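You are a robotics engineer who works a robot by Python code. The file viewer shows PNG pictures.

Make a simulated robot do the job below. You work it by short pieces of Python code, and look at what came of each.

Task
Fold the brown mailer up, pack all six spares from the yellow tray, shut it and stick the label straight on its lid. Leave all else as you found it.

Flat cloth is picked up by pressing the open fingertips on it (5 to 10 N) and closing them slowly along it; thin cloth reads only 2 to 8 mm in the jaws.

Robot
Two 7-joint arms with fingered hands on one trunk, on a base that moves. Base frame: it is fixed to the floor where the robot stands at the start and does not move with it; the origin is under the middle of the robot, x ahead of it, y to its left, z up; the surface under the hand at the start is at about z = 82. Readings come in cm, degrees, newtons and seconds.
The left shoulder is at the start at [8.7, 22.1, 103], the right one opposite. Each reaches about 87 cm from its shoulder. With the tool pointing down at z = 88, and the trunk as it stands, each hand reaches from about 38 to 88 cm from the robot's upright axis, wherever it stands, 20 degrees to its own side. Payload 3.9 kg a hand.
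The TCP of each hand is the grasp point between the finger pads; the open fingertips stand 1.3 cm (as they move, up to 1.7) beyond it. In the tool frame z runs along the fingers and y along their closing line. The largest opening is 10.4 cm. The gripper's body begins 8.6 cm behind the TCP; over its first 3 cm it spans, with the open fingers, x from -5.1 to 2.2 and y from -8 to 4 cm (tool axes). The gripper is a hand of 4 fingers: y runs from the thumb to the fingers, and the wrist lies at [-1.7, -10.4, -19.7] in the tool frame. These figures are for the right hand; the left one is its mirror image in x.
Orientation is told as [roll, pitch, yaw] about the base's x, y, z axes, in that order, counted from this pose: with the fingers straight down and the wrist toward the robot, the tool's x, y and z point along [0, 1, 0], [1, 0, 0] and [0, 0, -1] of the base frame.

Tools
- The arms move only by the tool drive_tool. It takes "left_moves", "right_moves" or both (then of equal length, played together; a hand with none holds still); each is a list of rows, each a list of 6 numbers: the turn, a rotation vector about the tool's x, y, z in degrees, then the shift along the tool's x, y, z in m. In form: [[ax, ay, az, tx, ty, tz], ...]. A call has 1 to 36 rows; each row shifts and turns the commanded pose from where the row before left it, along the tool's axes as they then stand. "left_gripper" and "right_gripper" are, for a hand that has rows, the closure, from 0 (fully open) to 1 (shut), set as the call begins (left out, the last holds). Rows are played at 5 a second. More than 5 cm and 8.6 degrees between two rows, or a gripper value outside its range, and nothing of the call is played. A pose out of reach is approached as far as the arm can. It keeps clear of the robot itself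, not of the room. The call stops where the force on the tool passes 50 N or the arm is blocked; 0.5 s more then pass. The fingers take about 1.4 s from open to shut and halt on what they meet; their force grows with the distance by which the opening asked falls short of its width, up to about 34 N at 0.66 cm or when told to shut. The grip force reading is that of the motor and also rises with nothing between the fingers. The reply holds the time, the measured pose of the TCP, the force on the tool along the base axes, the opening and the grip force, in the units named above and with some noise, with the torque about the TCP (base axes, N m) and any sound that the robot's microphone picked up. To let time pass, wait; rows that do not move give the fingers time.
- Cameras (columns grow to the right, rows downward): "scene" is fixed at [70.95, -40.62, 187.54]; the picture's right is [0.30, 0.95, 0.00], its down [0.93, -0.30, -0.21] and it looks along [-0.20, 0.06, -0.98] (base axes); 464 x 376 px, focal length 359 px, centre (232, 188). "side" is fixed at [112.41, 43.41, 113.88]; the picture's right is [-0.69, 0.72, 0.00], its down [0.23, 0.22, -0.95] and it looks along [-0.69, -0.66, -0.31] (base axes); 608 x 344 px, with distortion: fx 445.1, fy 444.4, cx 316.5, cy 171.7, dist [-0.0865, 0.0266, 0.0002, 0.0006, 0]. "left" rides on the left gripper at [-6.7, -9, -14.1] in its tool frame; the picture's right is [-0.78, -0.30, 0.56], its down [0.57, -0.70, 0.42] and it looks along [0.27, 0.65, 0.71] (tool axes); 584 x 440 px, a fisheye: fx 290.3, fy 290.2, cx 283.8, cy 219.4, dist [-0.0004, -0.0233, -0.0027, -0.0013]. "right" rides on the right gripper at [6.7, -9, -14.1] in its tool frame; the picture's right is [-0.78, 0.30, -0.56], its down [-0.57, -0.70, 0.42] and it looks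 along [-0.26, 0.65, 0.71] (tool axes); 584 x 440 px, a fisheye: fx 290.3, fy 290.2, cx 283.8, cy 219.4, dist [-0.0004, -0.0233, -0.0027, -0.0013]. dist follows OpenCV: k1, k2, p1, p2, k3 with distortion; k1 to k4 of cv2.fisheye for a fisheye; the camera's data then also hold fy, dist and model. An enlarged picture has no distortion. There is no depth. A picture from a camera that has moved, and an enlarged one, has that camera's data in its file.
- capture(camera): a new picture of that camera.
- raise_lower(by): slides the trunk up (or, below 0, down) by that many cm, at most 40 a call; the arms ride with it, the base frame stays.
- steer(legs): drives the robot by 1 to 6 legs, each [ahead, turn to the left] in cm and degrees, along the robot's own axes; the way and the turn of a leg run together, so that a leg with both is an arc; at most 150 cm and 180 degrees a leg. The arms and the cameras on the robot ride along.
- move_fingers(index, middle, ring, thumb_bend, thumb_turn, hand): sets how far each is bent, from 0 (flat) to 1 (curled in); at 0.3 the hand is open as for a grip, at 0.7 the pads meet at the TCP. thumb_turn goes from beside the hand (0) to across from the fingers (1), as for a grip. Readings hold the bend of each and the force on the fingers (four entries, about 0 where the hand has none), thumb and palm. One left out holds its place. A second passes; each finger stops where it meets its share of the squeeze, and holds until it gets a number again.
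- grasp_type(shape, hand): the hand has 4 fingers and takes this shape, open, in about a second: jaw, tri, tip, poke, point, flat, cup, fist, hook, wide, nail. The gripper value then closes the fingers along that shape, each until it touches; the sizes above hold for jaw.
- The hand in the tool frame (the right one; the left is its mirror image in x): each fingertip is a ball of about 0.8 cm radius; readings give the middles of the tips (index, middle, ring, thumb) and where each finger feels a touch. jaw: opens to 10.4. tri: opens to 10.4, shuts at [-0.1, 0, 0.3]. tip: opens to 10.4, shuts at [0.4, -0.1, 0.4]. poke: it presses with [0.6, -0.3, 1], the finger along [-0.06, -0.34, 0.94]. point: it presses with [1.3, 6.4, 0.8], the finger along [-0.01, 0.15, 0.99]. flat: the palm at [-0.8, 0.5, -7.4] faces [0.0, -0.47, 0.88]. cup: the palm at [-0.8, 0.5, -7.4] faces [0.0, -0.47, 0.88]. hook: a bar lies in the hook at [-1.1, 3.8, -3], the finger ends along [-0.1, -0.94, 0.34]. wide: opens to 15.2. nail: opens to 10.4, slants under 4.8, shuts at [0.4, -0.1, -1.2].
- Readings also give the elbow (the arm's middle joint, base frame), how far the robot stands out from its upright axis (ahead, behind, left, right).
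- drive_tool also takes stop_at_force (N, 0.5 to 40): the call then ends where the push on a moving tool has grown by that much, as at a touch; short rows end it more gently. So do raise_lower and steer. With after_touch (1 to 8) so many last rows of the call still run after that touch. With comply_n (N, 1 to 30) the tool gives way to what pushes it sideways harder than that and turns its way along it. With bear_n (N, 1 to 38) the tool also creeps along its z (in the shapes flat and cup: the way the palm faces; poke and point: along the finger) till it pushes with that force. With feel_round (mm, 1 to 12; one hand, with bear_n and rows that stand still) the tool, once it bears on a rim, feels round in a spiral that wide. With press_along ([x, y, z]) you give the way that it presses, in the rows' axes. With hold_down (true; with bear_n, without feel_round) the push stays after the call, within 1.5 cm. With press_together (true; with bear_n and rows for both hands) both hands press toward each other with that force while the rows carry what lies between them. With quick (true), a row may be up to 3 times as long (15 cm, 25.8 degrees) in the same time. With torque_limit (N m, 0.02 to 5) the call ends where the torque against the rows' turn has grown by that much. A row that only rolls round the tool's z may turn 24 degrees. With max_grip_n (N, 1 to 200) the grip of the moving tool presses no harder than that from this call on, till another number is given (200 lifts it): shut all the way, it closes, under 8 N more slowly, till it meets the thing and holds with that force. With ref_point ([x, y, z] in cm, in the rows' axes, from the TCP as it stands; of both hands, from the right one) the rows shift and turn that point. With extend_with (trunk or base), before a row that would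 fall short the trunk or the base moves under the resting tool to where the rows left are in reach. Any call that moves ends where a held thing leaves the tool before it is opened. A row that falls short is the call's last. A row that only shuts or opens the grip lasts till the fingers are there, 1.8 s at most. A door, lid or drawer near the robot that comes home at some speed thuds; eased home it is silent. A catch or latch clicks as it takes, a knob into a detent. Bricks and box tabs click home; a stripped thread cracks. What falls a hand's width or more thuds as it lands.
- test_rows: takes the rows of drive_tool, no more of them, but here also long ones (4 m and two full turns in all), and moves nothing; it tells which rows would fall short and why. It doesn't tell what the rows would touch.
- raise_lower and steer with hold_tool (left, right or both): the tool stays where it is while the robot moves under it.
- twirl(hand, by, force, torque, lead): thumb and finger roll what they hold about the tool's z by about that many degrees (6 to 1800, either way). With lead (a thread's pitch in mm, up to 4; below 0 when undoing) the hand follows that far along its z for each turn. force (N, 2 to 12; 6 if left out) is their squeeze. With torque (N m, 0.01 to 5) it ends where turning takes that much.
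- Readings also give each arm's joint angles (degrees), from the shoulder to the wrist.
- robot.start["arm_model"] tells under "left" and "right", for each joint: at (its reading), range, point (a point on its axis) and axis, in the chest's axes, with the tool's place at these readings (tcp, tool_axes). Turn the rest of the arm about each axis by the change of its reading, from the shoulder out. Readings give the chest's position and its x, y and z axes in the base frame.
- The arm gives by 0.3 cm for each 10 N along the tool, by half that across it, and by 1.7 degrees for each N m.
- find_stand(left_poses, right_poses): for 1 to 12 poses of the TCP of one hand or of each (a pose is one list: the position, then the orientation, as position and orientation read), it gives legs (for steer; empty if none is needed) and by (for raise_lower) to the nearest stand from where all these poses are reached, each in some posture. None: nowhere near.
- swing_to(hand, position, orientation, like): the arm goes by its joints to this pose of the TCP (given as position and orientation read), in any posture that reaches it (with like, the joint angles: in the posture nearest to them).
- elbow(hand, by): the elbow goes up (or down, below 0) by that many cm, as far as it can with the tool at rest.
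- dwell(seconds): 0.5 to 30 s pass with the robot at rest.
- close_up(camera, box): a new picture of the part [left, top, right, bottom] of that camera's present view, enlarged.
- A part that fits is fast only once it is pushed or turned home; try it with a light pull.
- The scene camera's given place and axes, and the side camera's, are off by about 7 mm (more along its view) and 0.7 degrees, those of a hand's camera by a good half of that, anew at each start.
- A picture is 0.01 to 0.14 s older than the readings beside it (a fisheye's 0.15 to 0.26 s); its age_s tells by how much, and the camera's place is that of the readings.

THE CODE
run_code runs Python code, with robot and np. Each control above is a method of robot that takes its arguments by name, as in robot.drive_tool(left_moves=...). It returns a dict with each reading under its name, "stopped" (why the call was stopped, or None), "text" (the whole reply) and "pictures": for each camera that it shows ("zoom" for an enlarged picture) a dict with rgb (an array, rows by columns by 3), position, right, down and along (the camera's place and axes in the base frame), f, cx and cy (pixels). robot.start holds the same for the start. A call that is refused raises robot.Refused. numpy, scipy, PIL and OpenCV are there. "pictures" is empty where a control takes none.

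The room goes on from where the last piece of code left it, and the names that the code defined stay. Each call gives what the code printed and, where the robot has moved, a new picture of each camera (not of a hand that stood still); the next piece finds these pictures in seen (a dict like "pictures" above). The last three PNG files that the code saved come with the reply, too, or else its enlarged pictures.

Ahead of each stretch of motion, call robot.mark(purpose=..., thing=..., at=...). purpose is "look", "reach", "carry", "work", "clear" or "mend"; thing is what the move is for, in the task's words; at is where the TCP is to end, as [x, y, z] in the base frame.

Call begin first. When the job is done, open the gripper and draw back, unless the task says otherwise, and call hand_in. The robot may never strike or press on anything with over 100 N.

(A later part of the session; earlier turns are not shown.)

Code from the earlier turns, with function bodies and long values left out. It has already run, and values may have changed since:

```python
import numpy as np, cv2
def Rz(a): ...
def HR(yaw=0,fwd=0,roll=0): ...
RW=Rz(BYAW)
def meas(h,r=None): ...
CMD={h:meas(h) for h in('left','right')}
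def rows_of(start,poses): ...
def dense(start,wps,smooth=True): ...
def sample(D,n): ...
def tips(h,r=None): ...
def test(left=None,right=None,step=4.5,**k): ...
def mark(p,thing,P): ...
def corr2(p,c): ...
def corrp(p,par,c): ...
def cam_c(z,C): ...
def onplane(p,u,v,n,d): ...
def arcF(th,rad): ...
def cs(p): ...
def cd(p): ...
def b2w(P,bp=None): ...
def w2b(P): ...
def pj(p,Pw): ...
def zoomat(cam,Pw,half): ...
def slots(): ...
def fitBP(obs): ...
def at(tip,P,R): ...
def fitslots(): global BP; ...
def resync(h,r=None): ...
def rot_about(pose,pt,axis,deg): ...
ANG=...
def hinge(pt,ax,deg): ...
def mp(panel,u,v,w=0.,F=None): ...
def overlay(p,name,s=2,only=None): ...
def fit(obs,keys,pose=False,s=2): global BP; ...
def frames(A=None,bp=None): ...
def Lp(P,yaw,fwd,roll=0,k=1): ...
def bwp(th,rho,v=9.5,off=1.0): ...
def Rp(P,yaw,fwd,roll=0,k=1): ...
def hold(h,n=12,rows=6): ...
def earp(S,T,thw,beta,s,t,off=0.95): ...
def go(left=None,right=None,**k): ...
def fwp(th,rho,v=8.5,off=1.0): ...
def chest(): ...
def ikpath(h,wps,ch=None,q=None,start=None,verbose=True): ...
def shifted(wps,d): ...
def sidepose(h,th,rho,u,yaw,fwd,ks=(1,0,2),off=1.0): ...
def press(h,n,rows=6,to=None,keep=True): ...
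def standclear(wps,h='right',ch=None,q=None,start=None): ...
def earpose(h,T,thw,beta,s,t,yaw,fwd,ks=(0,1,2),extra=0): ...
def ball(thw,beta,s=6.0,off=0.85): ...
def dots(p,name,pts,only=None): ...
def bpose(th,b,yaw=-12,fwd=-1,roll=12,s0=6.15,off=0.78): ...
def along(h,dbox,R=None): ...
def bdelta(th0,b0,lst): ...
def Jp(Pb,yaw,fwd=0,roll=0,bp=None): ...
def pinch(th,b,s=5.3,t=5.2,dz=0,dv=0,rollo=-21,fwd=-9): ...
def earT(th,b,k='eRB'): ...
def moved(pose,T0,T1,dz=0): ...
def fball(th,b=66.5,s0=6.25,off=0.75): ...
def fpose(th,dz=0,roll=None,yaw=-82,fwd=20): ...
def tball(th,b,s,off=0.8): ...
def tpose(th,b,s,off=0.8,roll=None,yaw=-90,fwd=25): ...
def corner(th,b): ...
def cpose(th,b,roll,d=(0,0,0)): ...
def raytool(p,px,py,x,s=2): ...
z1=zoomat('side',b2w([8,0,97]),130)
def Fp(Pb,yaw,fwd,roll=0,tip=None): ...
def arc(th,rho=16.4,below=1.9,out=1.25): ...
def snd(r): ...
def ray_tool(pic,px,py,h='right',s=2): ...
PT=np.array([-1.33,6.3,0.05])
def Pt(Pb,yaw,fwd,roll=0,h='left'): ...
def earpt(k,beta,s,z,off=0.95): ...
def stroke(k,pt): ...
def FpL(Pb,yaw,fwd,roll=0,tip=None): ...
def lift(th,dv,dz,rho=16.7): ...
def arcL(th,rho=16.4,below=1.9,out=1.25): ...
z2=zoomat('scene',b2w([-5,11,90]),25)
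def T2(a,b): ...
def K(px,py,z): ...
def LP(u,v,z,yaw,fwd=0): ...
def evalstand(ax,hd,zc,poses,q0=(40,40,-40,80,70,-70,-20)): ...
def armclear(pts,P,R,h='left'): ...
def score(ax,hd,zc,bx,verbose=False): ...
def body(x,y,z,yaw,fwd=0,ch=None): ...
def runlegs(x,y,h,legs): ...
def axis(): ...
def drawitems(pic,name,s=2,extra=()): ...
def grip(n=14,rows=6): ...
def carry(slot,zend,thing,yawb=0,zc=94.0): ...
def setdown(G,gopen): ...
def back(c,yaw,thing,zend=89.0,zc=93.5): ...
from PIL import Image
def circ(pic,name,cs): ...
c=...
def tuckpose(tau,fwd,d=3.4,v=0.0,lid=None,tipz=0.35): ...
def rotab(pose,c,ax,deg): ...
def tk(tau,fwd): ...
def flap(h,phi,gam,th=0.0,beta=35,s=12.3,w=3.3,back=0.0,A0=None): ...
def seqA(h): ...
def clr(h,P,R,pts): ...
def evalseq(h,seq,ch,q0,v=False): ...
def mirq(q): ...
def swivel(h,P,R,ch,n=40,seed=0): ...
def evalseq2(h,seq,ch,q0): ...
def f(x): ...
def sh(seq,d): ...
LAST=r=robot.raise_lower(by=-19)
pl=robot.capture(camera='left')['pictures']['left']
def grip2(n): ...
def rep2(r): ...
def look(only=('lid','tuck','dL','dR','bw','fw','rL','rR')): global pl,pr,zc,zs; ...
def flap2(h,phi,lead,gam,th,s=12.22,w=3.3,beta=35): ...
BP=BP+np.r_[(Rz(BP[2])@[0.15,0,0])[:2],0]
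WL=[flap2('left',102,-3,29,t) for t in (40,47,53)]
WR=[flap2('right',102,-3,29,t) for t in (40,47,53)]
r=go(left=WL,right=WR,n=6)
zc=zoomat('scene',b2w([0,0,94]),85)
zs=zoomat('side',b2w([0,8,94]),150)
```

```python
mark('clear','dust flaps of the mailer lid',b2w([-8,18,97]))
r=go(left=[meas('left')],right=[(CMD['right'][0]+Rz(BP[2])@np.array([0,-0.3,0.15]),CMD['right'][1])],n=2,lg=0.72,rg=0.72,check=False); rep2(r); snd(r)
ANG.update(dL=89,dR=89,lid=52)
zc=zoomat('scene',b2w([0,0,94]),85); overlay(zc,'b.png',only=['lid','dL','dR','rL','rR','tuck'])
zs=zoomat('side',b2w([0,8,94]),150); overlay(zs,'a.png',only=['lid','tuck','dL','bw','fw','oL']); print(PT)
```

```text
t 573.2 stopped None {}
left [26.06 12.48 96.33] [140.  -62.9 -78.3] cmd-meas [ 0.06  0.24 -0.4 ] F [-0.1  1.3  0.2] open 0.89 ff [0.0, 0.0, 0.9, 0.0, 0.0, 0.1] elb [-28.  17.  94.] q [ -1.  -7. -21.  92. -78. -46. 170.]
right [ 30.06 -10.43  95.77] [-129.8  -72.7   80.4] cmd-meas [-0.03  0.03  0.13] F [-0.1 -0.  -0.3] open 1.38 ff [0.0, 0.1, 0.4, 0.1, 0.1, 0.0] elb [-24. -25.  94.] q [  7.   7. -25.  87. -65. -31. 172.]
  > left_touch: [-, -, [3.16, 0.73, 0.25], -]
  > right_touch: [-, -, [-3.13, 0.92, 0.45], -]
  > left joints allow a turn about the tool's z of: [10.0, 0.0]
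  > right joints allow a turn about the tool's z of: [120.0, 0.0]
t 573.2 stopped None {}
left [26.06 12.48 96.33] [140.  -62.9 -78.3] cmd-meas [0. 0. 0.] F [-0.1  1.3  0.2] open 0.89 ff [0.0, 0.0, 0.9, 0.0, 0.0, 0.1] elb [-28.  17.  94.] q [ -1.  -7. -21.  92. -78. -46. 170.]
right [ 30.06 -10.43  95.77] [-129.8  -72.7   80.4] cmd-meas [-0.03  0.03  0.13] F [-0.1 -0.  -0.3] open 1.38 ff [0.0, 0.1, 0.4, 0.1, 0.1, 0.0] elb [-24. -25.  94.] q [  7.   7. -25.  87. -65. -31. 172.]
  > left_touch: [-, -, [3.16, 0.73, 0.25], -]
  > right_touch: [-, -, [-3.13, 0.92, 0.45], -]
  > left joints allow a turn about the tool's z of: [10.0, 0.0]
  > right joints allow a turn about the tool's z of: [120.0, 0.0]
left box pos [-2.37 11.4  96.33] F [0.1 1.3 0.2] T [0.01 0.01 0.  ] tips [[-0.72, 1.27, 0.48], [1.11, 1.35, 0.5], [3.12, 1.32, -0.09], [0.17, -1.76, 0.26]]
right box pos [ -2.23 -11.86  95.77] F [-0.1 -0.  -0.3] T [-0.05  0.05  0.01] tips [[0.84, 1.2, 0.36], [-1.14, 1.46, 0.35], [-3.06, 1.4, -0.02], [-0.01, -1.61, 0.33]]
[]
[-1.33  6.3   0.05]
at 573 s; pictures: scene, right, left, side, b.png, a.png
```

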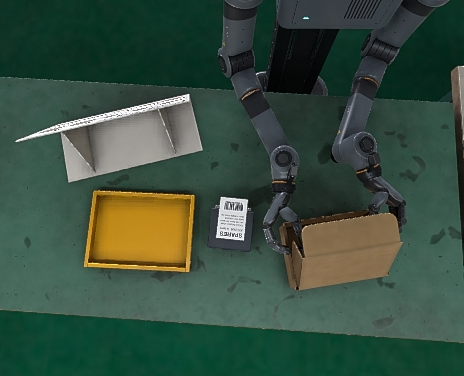

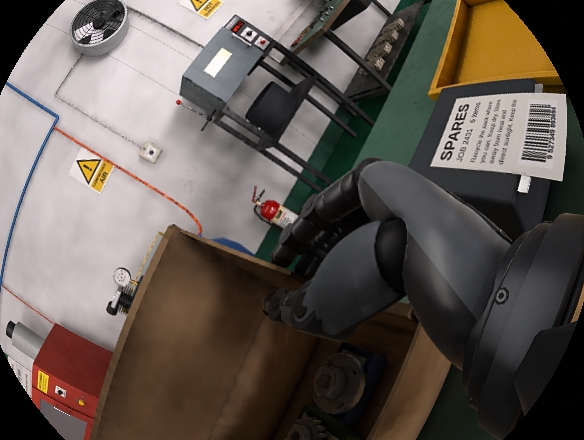

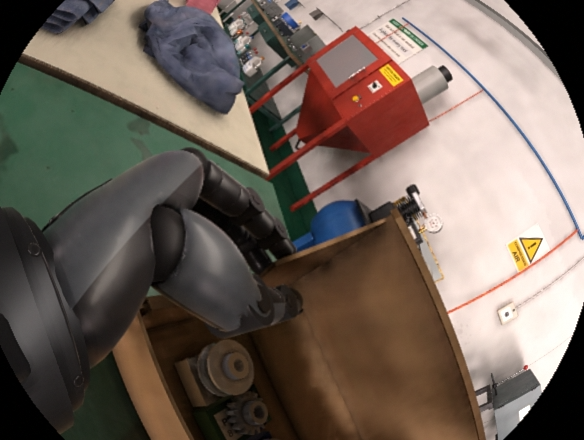

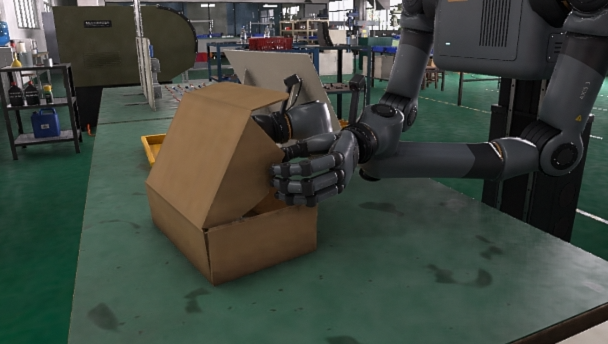

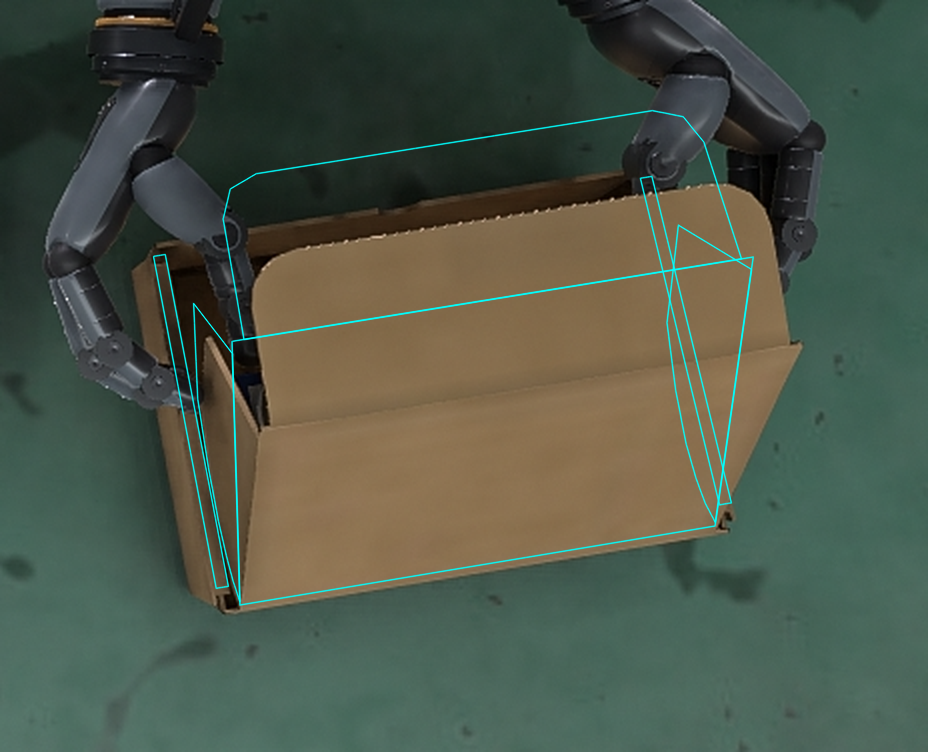

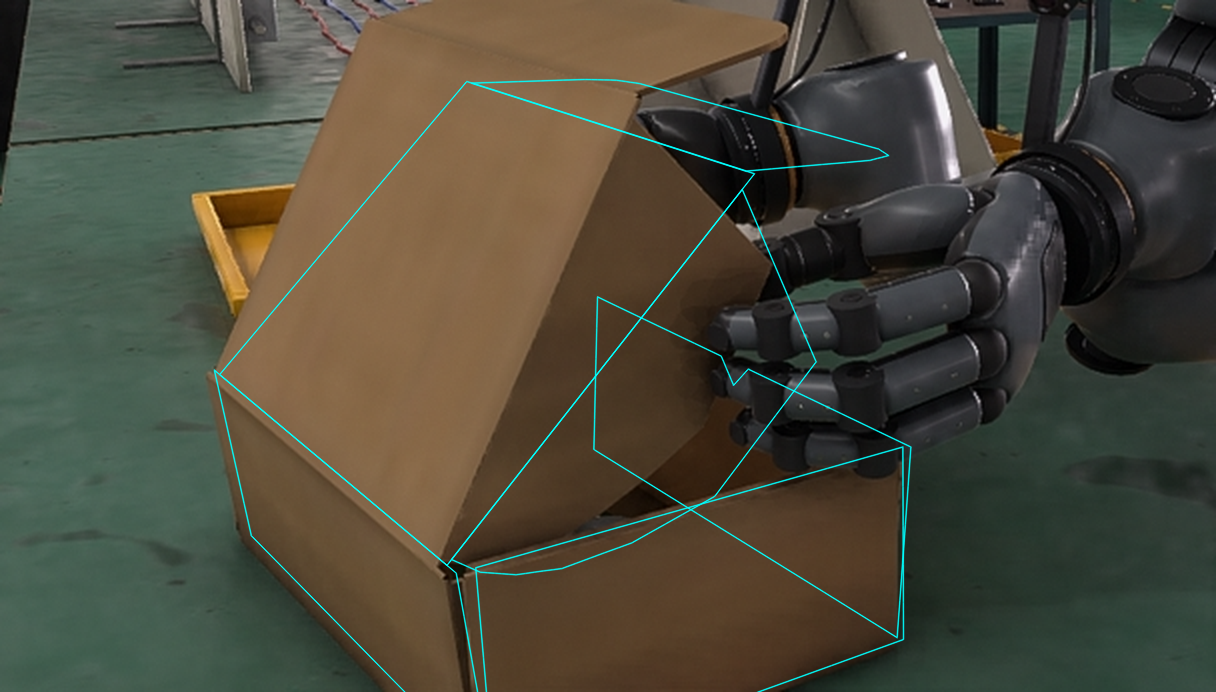

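```python
c=robot.capture(camera='scene'); print(c['left_finger forces'],c['right_finger forces'],c['left_fingertips'],c['right_fingertips'],c['t'])
ANG.update(dL=88,dR=88,lid=33)
z1=zoomat('side',b2w([6,12,91]),50); save1=Image.fromarray(z1['rgb']).resize((1216,688),Image.LANCZOS).save('a0.png')
z2=zoomat('scene',b2w([5,-12,92]),30); Image.fromarray(z2['rgb']).resize((928,752),Image.LANCZOS).save('b0.png')
zs=zoomat('side',b2w([0,8,94]),150); overlay(zs,'a.png',only=['lid','tuck','dL','bw','fw','oL'])
```

```text
Traceback (most recent call last):
  File "code245", line 1, in <module>
    c=robot.capture(camera='scene'); print(c['left_finger forces'],c['right_finger forces'],c['left_fingertips'],c['right_fingertips'],c['t'])
                                           ~^^^^^^^^^^^^^^^^^^^^^^
KeyError: 'left_finger forces'
at 573 s; pictures: none, as the robot has not moved
```

```python
print(c.keys(), c['text'][:300])
ANG.update(dL=88,dR=88,lid=33)
z1=zoomat('side',b2w([6,12,91]),50); Image.fromarray(z1['rgb']).resize((1216,688),Image.LANCZOS).save('a0.png')
z2=zoomat('scene',b2w([5,-12,92]),30); Image.fromarray(z2['rgb']).resize((928,752),Image.LANCZOS).save('b0.png')
zs=zoomat('side',b2w([0,8,94]),150); overlay(zs,'a.png',only=['lid','tuck','dL','bw','fw','oL'])
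```

```text
dict_keys(['stopped', 'text', 'taken', 'pictures']) taken
at 573 s; pictures: a0.png, b0.png, a.png
```

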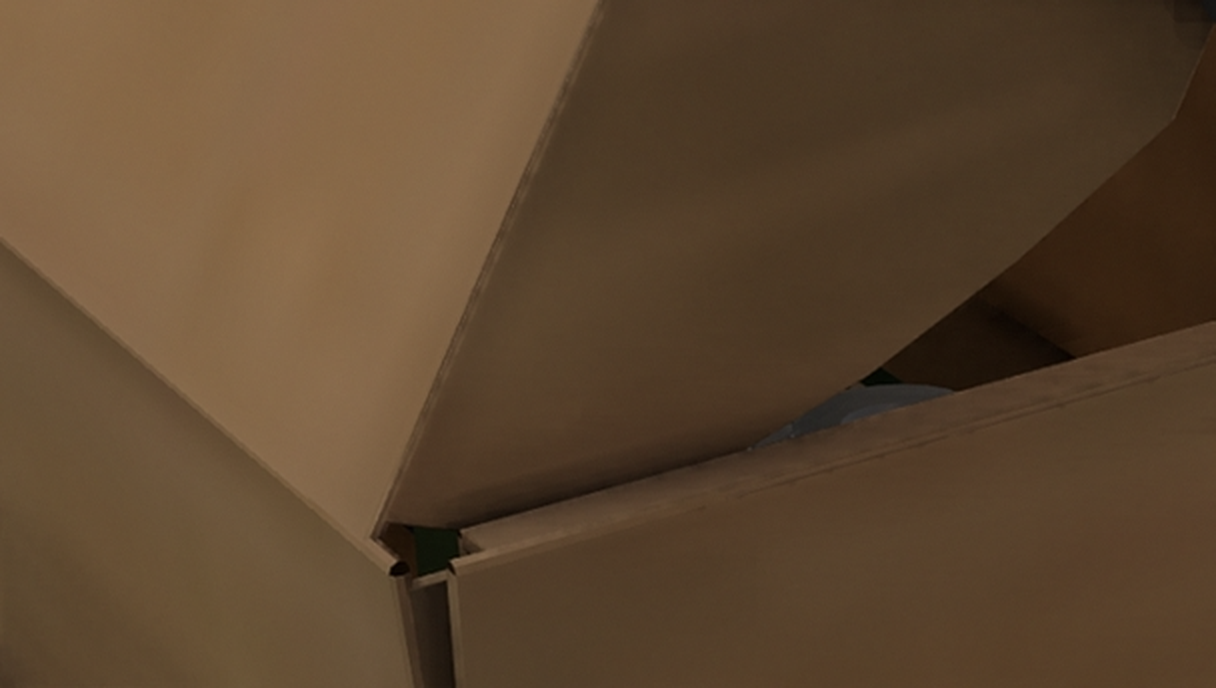

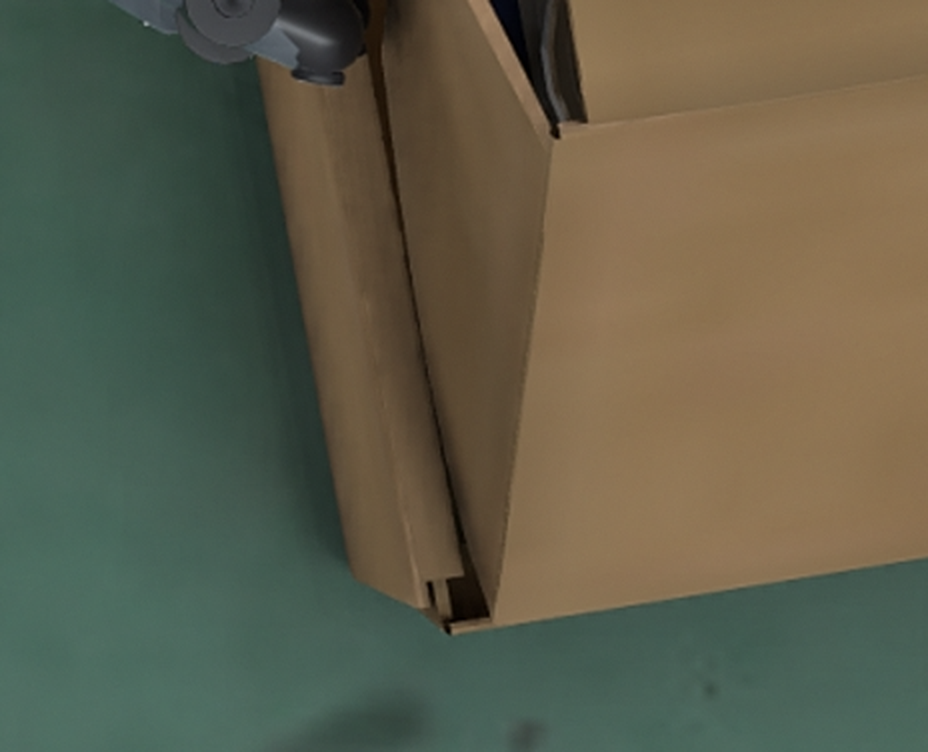

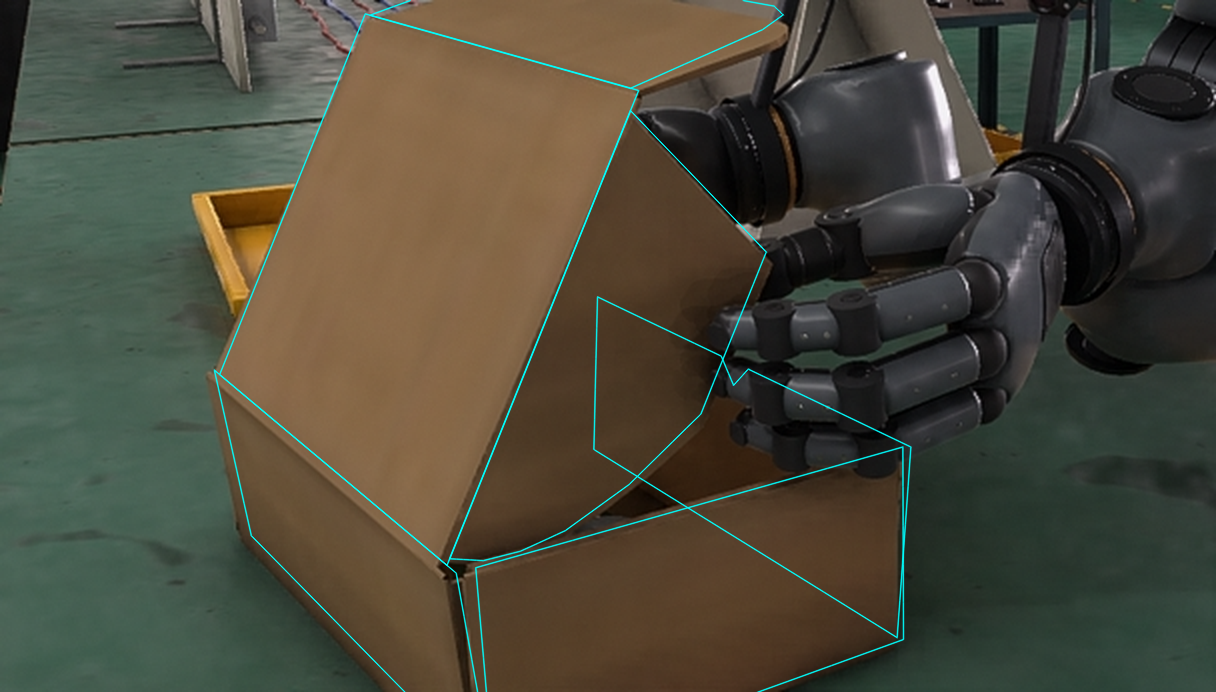

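```python
zc=zoomat('scene',b2w([0,0,94]),85)
obs=[(zs,238,530,'base',8.6,-12.9,-.15),(zs,208,375,'bw',16.42,-12.57,-.15),(zs,441,572,'bw',16.42,12.57,-.15),(zs,640,93,'lid',32.95,11.84,-.1),(zs,897,643,'base',-8.58,13.0,-.15),(zs,786,33,'tuck',39.9,10.1,0),
(zc,258,431,'lid',32.95,-11.84,-.1),(zc,802,345,'lid',32.95,11.84,-.1),(zc,224,614,'bw',16.42,-12.57,-.15),(zc,730,530,'bw',16.42,12.57,-.15),(zc,157,243,'fw',-16.33,-12.57,0),(zc,133,272,'base',-8.58,-13,-.15),(zc,300,250,'tuck',40.2,-9.2,0),(zc,712,184,'tuck',40.2,9.2,0)]
fit(obs,['bw','lid','tuck','fw'],pose=True)
overlay(zc,'b.png',only=['lid','dL','dR','rL','rR','tuck','fw'])
def cl(al,tau,e=5.0,d=4.8,v=0.0,fwd=None,D=None,off=0.0):
    F=frames(dict(ANG,lid=180-ANG['bw']-al,tuck=tau))
    Fp_=mp('lid',32.95-e,v,-0.77,F); Tm=mp('tuck',32.95+d,v,-0.77-off,F)
    y=Fp_-Tm; Dn=np.linalg.norm(y); yb=Rz(-BP[2])@y; f=np.degrees(np.arctan2(yb[2],yb[0]))
    f=f if fwd is None else fwd; D=Dn if D is None else D
    R=HR(BP[2],f,0); return (Tm-R@np.array([0,-D/2-0.1,0.36]),R),round((12.15-D)/10.7,3),round(f,1)
for a in [(60,51),(45,60),(40,70),(33,85),(27,98),(22,98),(18,95)]:
    (P,R),g,f=cl(*a); F=frames(dict(ANG,lid=180-ANG['bw']-a[0],tuck=a[1])); print(a,w2b(P).round(1),g,f,'tip',w2b(mp('tuck',40.2,0,-.15,F)).round(2),'wall',w2b(mp('fw',-16.33,3,.15)).round(2))
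```

```text
{'bw': 86.5, 'lid': 33.8, 'tuck': 49.6, 'fw': 85.6} [30.65  1.59  9.32] res [ 0.03  0.34 -0.08 -0.23  0.05  0.07  0.06  0.09 -0.04  0.13  0.14  0.04  0.11  0.03  0.21 -0.   -0.06 -0.03 -0.11  0.09 -0.14  0.03 -0.28 -0.1
 -0.25  0.    0.24  0.  ]
(60, 51) [  0.3   0.  103.4] 0.247 -35.0 tip [ -6.44  -0.   105.67] wall [-8.93  3.   89.99]
(45, 60) [ -2.9  -0.  100.3] 0.27 -15.6 tip [ -9.77  -0.   100.03] wall [-8.93  3.   89.99]
(40, 70) [-3.7  0.  98.9] 0.303 -5.7 tip [-10.05   0.    97.21] wall [-8.93  3.   89.99]
(33, 85) [-4.3 -0.  96.8] 0.363 8.6 tip [-9.48  0.   93.46] wall [-8.93  3.   89.99]
(27, 98) [-4.5  0.  95. ] 0.426 20.9 tip [-8.27  0.   90.77] wall [-8.93  3.   89.99]
(22, 98) [-4.9 -0.  93.8] 0.426 25.9 tip [-8.26 -0.   89.27] wall [-8.93  3.   89.99]
(18, 95) [-5.3  0.  92.9] 0.411 28.4 tip [-8.53  0.   88.15] wall [-8.93  3.   89.99]
at 573 s; pictures: b.png
```

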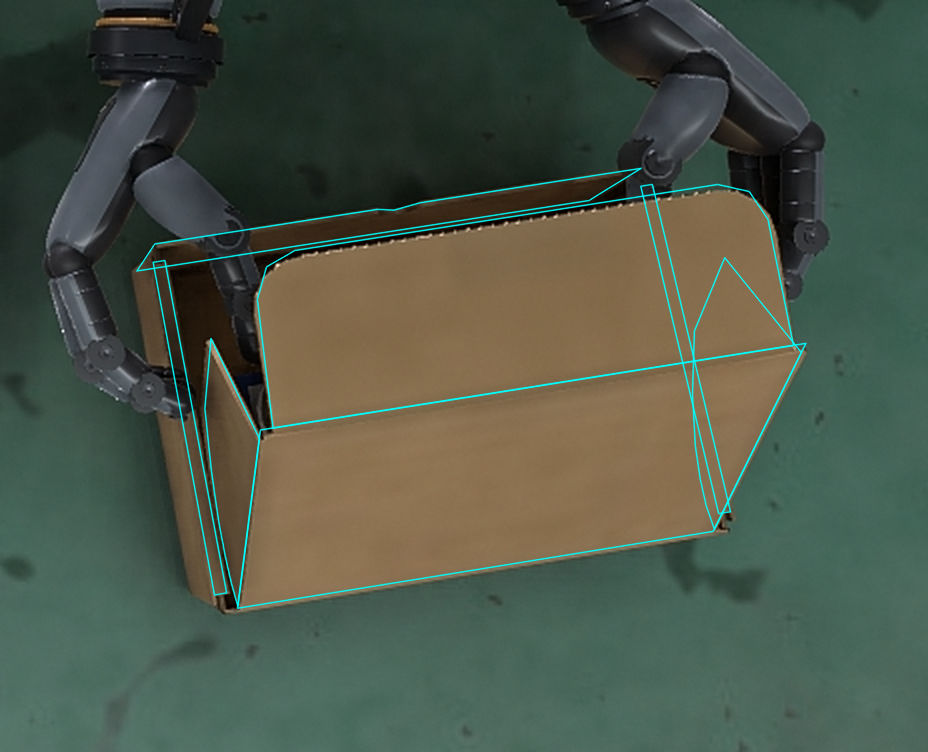

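```python
CMD['left']=meas('left'); CMD['right']=meas('right')
def fo(h,phi,gam,th): return flap2(h,phi,-3,gam,th)[1]
OUT={}
for h,sg in (('left',1),('right',-1)):
    OUT[h]=[(b2w([-6.0,sg*12.3,97.0]),fo(h,100,28,43)),(b2w([-7.8,sg*16.0,98.5]),fo(h,96,24,33))]
LAND=cl(59.7,49.6,fwd=-13,D=9.3,off=0.5)[0]
L2=[(b2w([-8,19.5,102.5]),fo('left',82,14,20)),(b2w([-6,16.5,109]),fo('left',52,2,5)),Jp([-2,8,110.5],18,-6,-14),(LAND[0]+[0,0,2.5],LAND[1])]
R2=[(b2w([-10,-20,99.5]),fo('right',82,12,24)),(np.array([16,-22.5,99.5]),HR(-35,35,32)),(np.array([13,-25,98.5]),HR(-12,48,10)),(np.array([12,-25.5,97.5]),HR(-5.5,52,0))]
print(w2b(LAND[0]))
ch=chest()
def seqd(h,W,start=None): 
    D=dense(start or CMD[h],W); return sample(D,int(D[0]/4.5)+1)
print('L'); evalseq('left',seqd('left',OUT['left']+L2)[::2]+[LAND]+[cl(*a)[0] for a in [(45,60),(33,85),(22,98)]],ch,LAST['left_joint angles'],v=True)
print('R'); evalseq('right',seqd('right',OUT['right']+R2),ch,LAST['right_joint angles'],v=True)
test(left=OUT['left']+L2+[LAND],right=OUT['right']+R2)
```

```text
[  0.83  -0.   105.72]
L
[ -9. -11. -24. 104. -69. -49. 150.] 0.0 0 elb [-31.  15.  94.] clr 39.7
[ -7. -13. -21. 118. -52. -65. 118.] 0.0 0 elb [-30.  14.  94.] clr 43.7
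[  5. -13. -16. 123. -44. -82.  94.] 0.0 0 elb [-25.  14.  94.] clr 45.9
[ 19. -11. -10. 121. -35. -94.  75.] 0.0 0 elb [-18.  15.  96.] clr 46.5
[  30.   -9.   -6.  116.  -26. -102.   63.] 0.0 0 elb [-13.  15.  98.] clr 46.6
[  40.   -7.   -4.  106.  -18. -107.   53.] 0.0 0 elb [ -9.  15. 101.] clr 46.2
[  49.   -5.   -3.   94.  -10. -109.   45.] 0.0 0 elb [ -6.  15. 105.] clr 45.5
[  59.   -5.   -6.   76.   -4. -108.   39.] 0.0 0 elb [ -4.  14. 109.] clr 43.9
[  63.   -5.   -9.   65.   -1. -103.   36.] 0.0 0 elb [ -3.  13. 110.] clr 42.3
[  52.   -8.  -11.   73.   -4. -104.   37.] 0.0 0 elb [ -6.  13. 106.] clr 38.7
[ 30.  -6. -27.  91. -22. -86.  43.] 0.0 0 elb [-13.  16.  98.] clr 32.5
[ 19.   0. -37.  93. -39. -69.  57.] 0.0 0 elb [-18.  19.  95.] clr 30.5
R
[  3.  10. -28. 101. -45. -42. 149.] 0.0 0 elb [-26. -27.  93.] clr 11.5
[  4.  14. -28. 110. -31. -54. 136.] 0.0 0 elb [-25. -29.  94.] clr 9.5
[  6.  19. -26. 115. -23. -63. 127.] 0.0 0 elb [-24. -31.  95.] clr 7.4
[  6.  23. -25. 119. -18. -68. 120.] 0.0 0 elb [-24. -33.  95.] clr 5.8
[  5.  26. -27. 121. -22. -71. 116.] 0.0 0 elb [-24. -35.  96.] clr 5.7
[  3.  29. -29. 123. -27. -73. 114.] 0.0 0 elb [-26. -36.  96.] clr 6.1
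[  1.  32. -32. 125. -33. -75. 112.] 0.0 0 elb [-27. -37.  97.] clr 6.8
[ -1.  35. -35. 127. -39. -76. 110.] 0.0 0 elb [-28. -38.  97.] clr 7.4
[ -2.  39. -37. 128. -44. -76. 108.] 0.0 0 elb [-29. -40.  98.] clr 7.7
[ -5.  45. -36. 129. -46. -71. 107.] 0.0 0 elb [-30. -42. 100.] clr 7.6
[ -8.  51. -36. 130. -49. -66. 108.] 0.0 0 elb [-32. -44. 102.] clr 7.3
[-11.  57. -35. 130. -52. -61. 108.] 0.0 0 elb [-33. -46. 105.] clr 6.7
[-14.  62. -34. 129. -57. -56. 110.] 0.0 0 elb [-33. -48. 107.] clr 6.3
[-15.  66. -33. 128. -64. -53. 113.] 0.0 0 elb [-34. -49. 109.] clr 5.8
every row is in reach
left fingertips at the last pose, as now bent (base frame): [[78.7, -14.0, 104.7], [78.9, -12.0, 104.7], [79.3, -10.0, 105.1], [74.0, -12.4, 105.9]]
right fingertips at the last pose, as now bent (base frame): [[51.2, -32.5, 99.1], [50.3, -34.3, 99.0], [49.2, -36.0, 99.4], [48.1, -32.2, 95.6]]
at 573 s; pictures: scene, side
```

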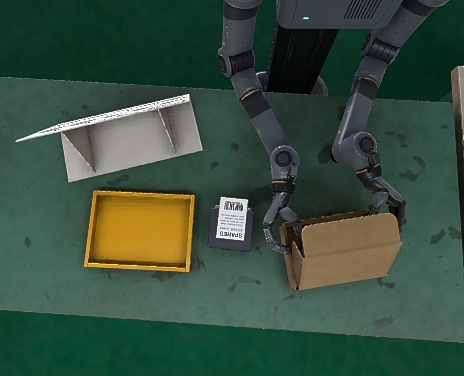

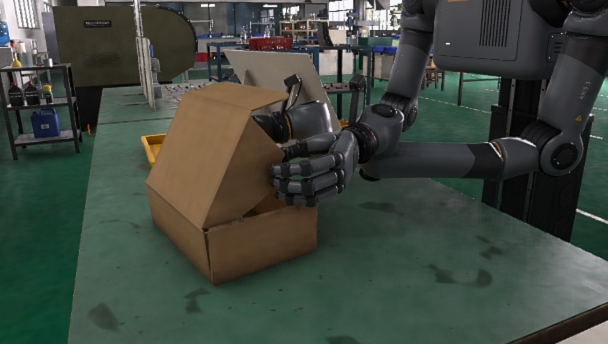

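```python
mark('clear','dust flaps of the mailer lid',OUT['left'][1][0])
OUT['right'][1]=(b2w([-8.5,-17.2,99.0]),fo('right',94,22,31))
r=go(left=OUT['left'],right=OUT['right'],step=3.2); snd(r)
mark('reach','lid of the mailer',LAND[0])
r=go(left=L2,step=4.0,lg=0.27)
zs=zoomat('side',b2w([0,8,97]),170); overlay(zs,'a.png',only=['lid','tuck','dL','bw','fw','oL'])
pr=robot.capture(camera='right')['pictures']['right']; overlay(pr,'r.png',only=['lid','tuck','dR','fw'])
```

```text
t 574.8 stopped None {}
left [20.37 16.27 98.26] [105.7 -28.  -64. ] cmd-meas [-0.01 -0.16  0.24] F [ 0.3 -0.4  0.4] open 3.0 ff [0.1, 0.0, 0.0, 0.0, 0.0, 0.0] elb [-29.  22.  93.] q [ -4.   4. -28. 115. -49. -70. 139.]
right [ 25.04 -16.89  99.33] [-82.  -22.7  62.4] cmd-meas [ 0.01  0.13 -0.33] F [ 1.2 -0.   0.7] open 3.12 ff [0.0, 0.0, 0.0, 0.0, 0.0, 0.0] elb [-25. -31.  95.] q [  5.  18. -26. 116. -22. -63. 128.]
  > left joints allow a turn about the tool's z of: [190.0, -20.0]
  > right joints allow a turn about the tool's z of: [80.0, -60.0]
[]
t 578.3 stopped None {}
left [ 31.63   1.87 107.91] [  9.4 -13.6   0.3] cmd-meas [-0.16 -0.15  0.31] F [0.3 0.2 0.3] open 7.65 ff [0.1, 0.1, 0.0, 0.0, 0.1, 0.1] elb [ -1.  20. 114.] q [  68.   12.  -31.   69.   29. -103.   51.]
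  > left joints allow a turn about the tool's z of: [90.0, -50.0]
at 578 s; pictures: scene, right, left, side, a.png, r.png
```

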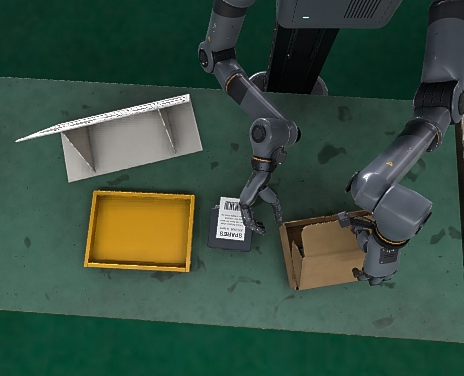

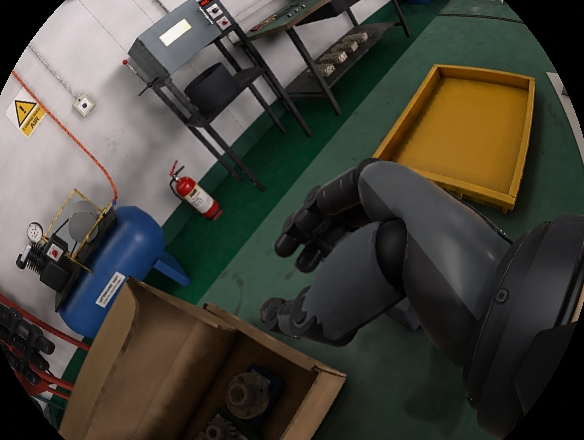

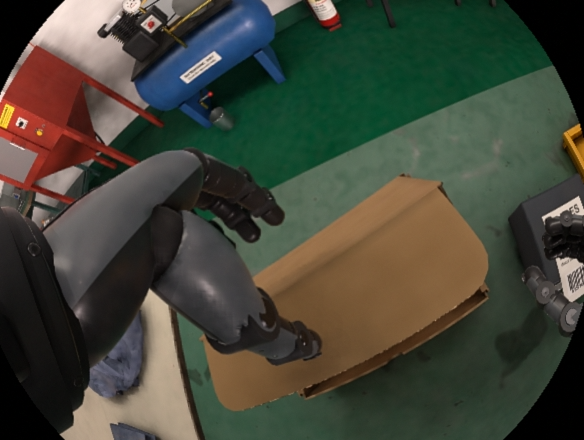

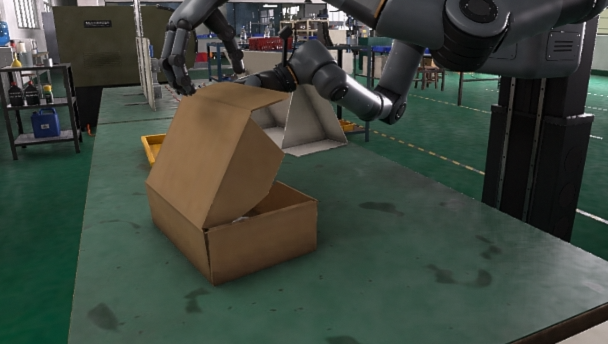

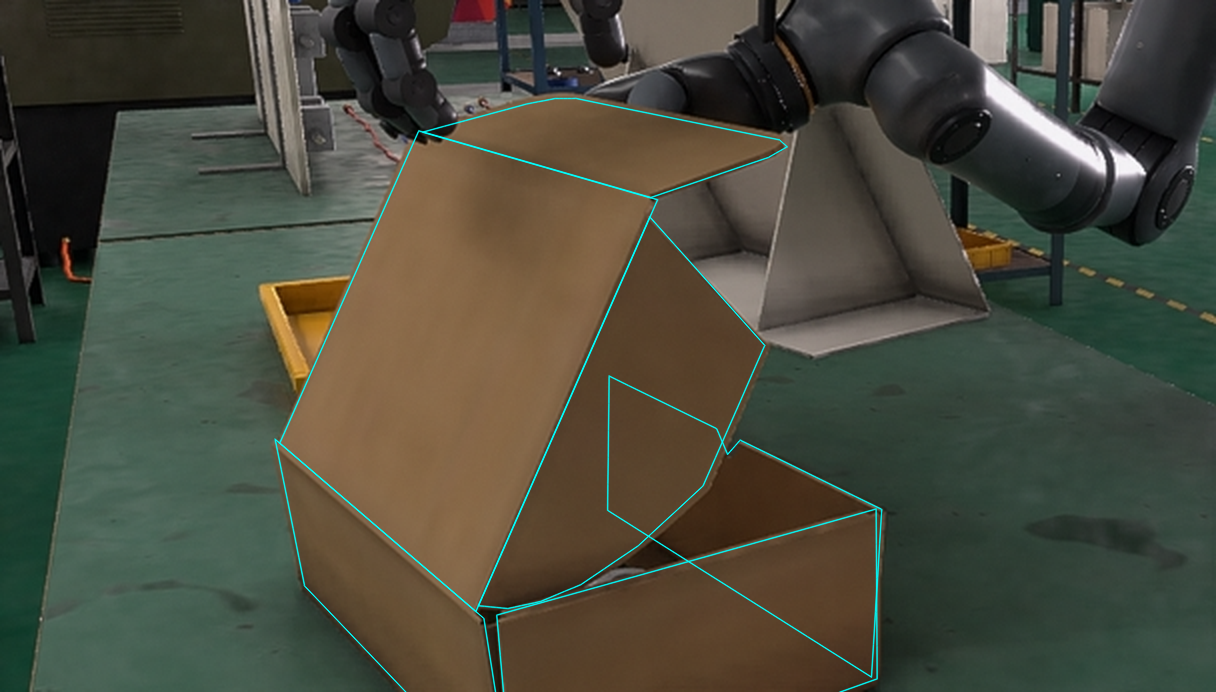

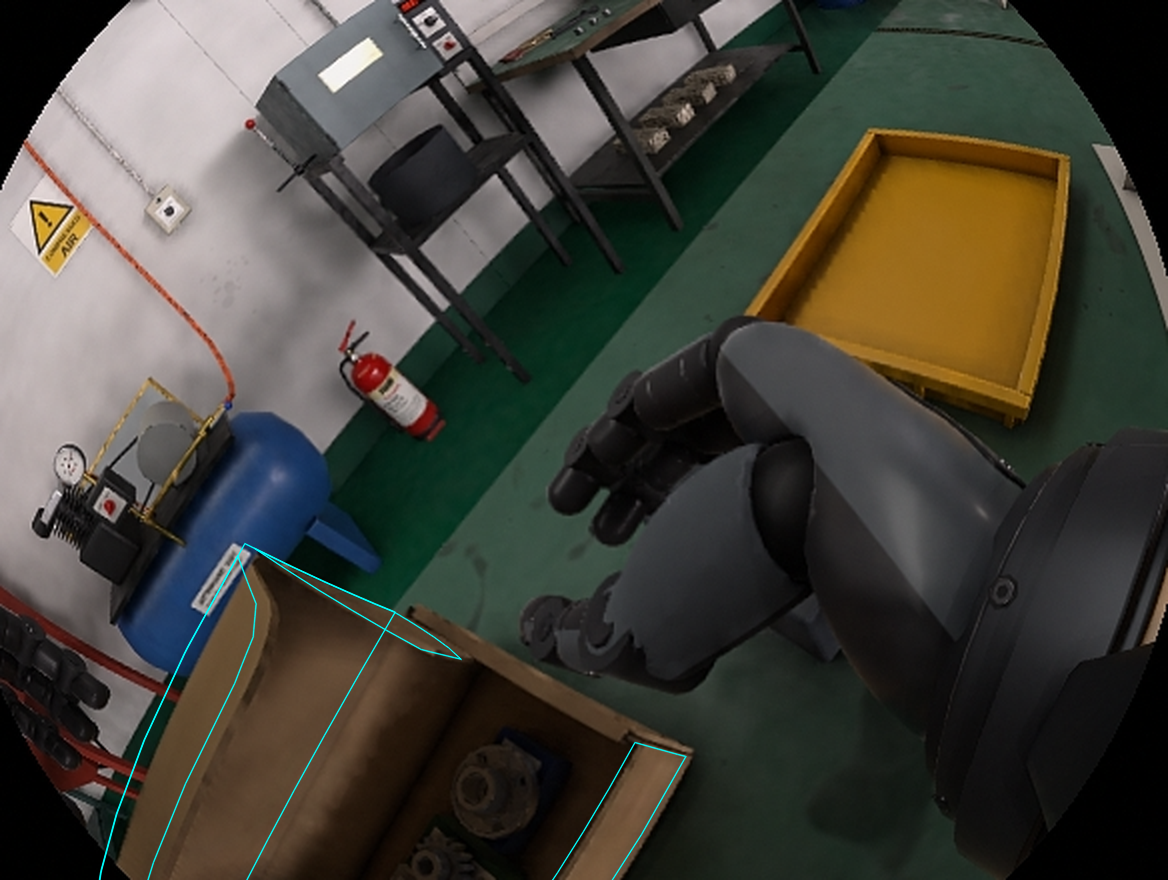

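```python
W=[LAND,cl(52,54,fwd=-14,D=9.3)[0],cl(45,60)[0]]
W2=[cl(*a)[0] for a in [(40,70),(33,86),(27,100),(20,98)]]
print(robot.test_rows(left_moves=rows_of(CMD['left'],W+W2))['text'])
mark('work','lid of the mailer',W2[-1][0])
r=go(left=W,n=6,stop_at_force=8,check=False); snd(r)
def rep1(r,h='left'):
    Bm=RW@Rz(BP[2]); print(h,'box pos',w2b(meas(h,r)[0]).round(2),'F',(Bm.T@r[h+'_ft_force']).round(1),'T',(Bm.T@r[h+'_torque']).round(2),'tips',[w2b(t).round(1).tolist() for t in tips(h)])
def view(al,tau):
    global zs,pr,pl
    ANG.update(lid=180-ANG['bw']-al,tuck=tau)
    zs=zoomat('side',b2w([0,8,93]),160); overlay(zs,'a.png',only=['lid','tuck','dL','bw','fw','oL'])
    pr=robot.capture(camera='right')['pictures']['right']; overlay(pr,'r.png',only=['lid','tuck','dR','fw'])
rep1(r); view(45,60)
```

```text
every row is in reach
left fingertips at the last pose, as now bent (base frame): [[74.4, -13.8, 95.3], [74.9, -11.6, 95.3], [75.1, -9.3, 95.6], [66.6, -11.4, 91.0]]
t 582.2 stopped None {}
left [ 27.75   1.07 100.9 ] [  9.2 -15.1  -0.3] cmd-meas [ 0.03  0.05 -0.56] F [0.2 0.3 3.2] open 7.65 ff [0.8, 1.6, 0.0, 0.0, 0.7, 0.0] elb [ -3.  22. 109.] q [  56.   13.  -34.   80.   26. -102.   55.]
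  > left_touch: [[-1.09, 4.24, 0.97], [1.21, 4.59, 1.26], -, [-0.02, -4.32, 1.02]]
  > left joints allow a turn about the tool's z of: [100.0, -70.0]
[]
left box pos [ -2.95  -0.04 100.9 ] F [0.3 0.2 3.2] T [-0.02 -0.11 -0.02] tips [[1.5, -1.2, 99.3], [1.4, 1.1, 99.3], [1.5, 3.3, 99.6], [-7.7, -0.0, 101.8]]
at 582 s; pictures: scene, left, side, a.png, r.png
```

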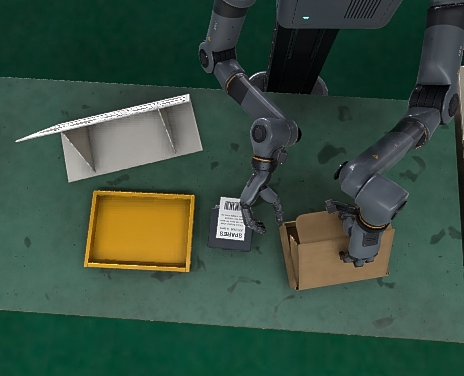

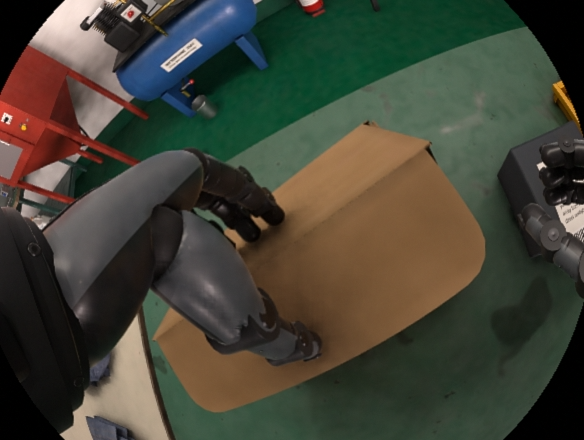

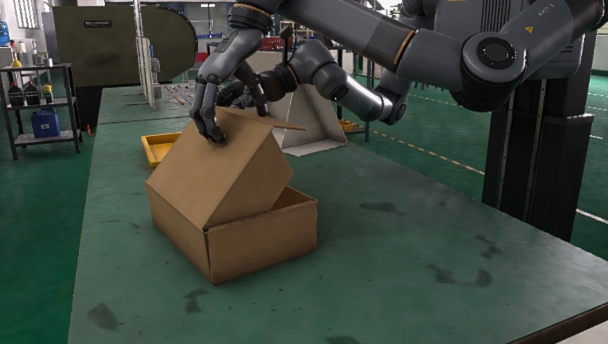

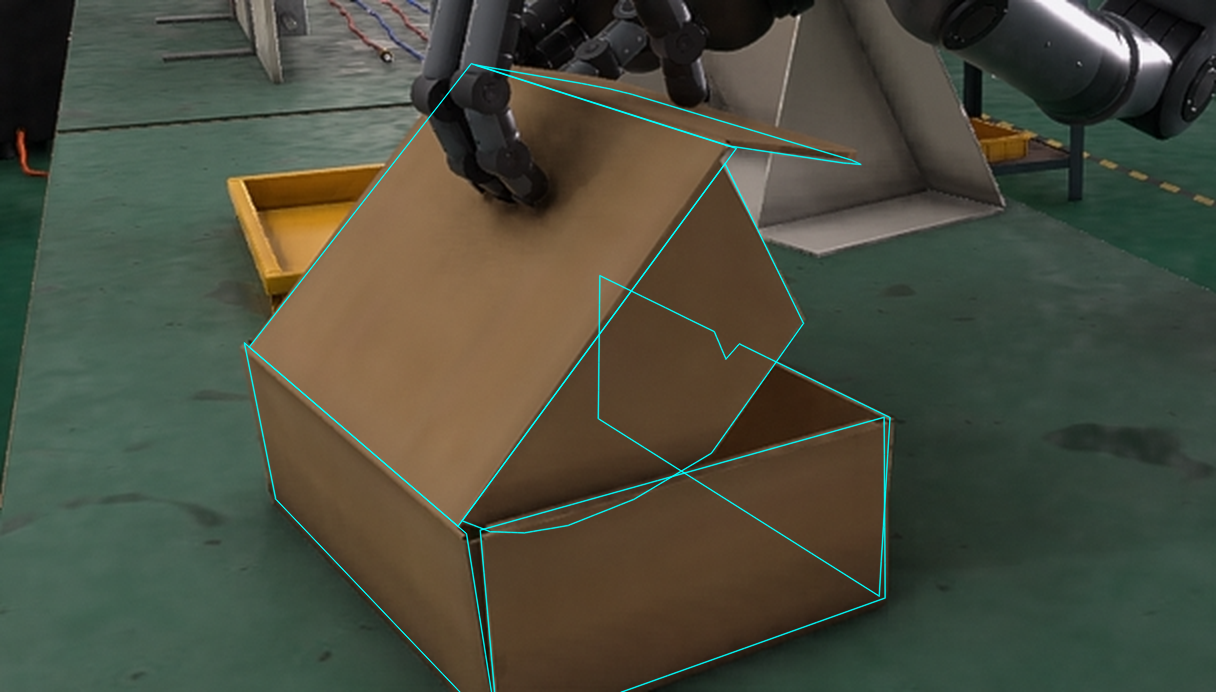

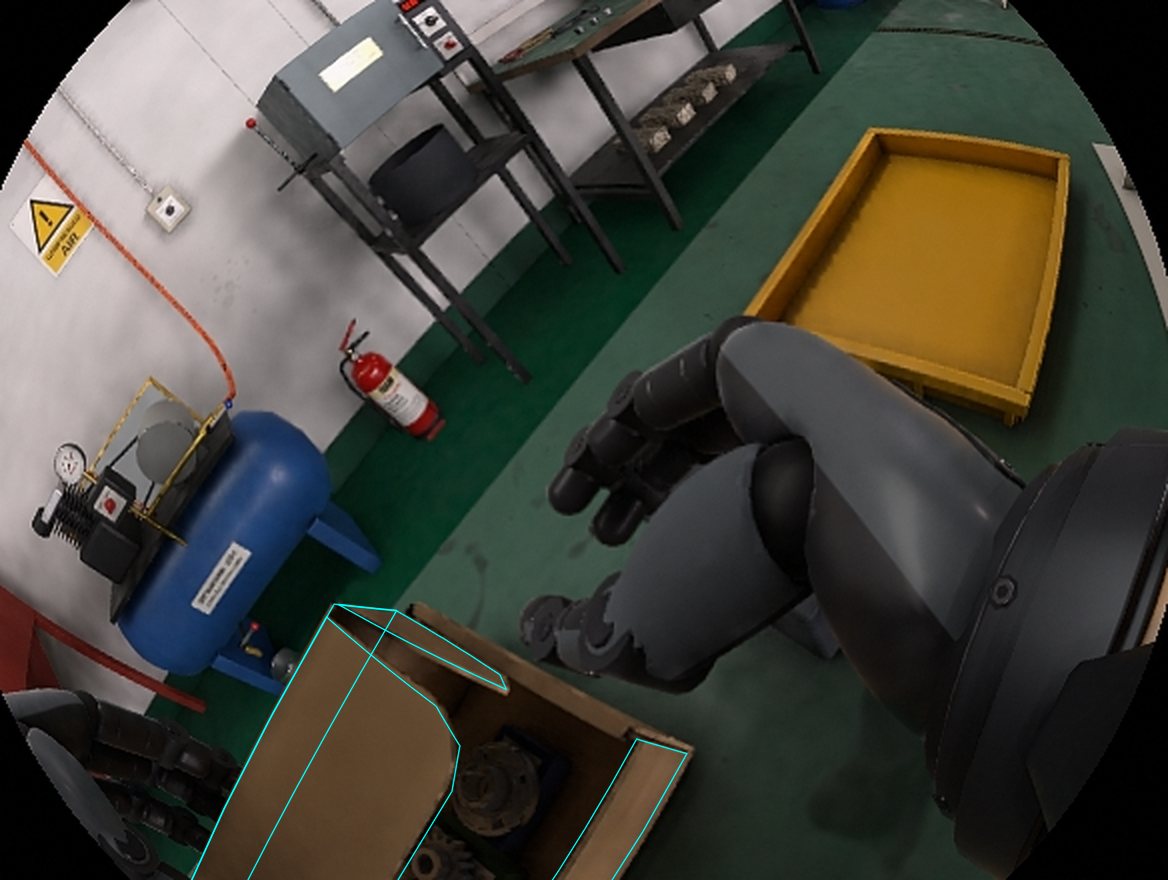

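```python
r=go(left=[cl(40,70)[0],cl(36,80)[0]],n=4,lg=0.31,check=False); rep1(r)
if np.linalg.norm(r['left_ft_force'])<9:
    r=go(left=[cl(33,90)[0],cl(30,99)[0]],n=4,lg=0.395,check=False); rep1(r); snd(r)
view(30,97)
```

```text
t 583.4 stopped None {}
left [26.64  0.8  97.99] [ 9.1  3.6 -0.3] cmd-meas [-0.01  0.13 -0.38] F [-1.   1.8  3.2] open 6.41 ff [1.2, 1.8, 0.2, 0.0, 2.8, 0.0] elb [ -7.  25. 104.] q [ 44.  17. -43.  95.   8. -93.  63.]
  > left_touch: [[-1.01, 3.6, 0.94], [1.25, 3.99, 1.23], -, [0.1, -3.68, 0.88]]
  > left joints allow a turn about the tool's z of: [150.0, -60.0]
left box pos [-4.09 -0.13 97.99] F [-0.7  1.9  3.2] T [ 0.02 -0.03  0.03] tips [[-0.0, -1.2, 97.8], [0.0, 0.9, 97.8], [-0.3, 3.2, 98.1], [-8.4, -0.0, 97.4]]
t 584.7 stopped None {}
left [26.26  0.76 96.13] [ 9.3 18.5 -0.5] cmd-meas [ 0.22  0.14 -0.44] F [-2.7 -0.4  3.2] open 5.92 ff [0.1, 0.0, 0.0, 0.1, 4.0, 0.0] elb [ -9.  28. 102.] q [ 39.  21. -52.  98.  -9. -84.  72.]
  > left_touch: [-, -, -, [0.03, -3.51, 0.67]]
  > left joints allow a turn about the tool's z of: [250.0, -60.0]
left box pos [-4.47 -0.1  96.13] F [-2.7  0.1  3.2] T [-0.03  0.14 -0.01] tips [[-0.7, -1.1, 96.9], [-0.8, 1.0, 97.0], [-0.8, 3.2, 97.2], [-8.2, 0.0, 94.7]]
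[]
at 585 s; pictures: scene, left, side, a.png, r.png
```

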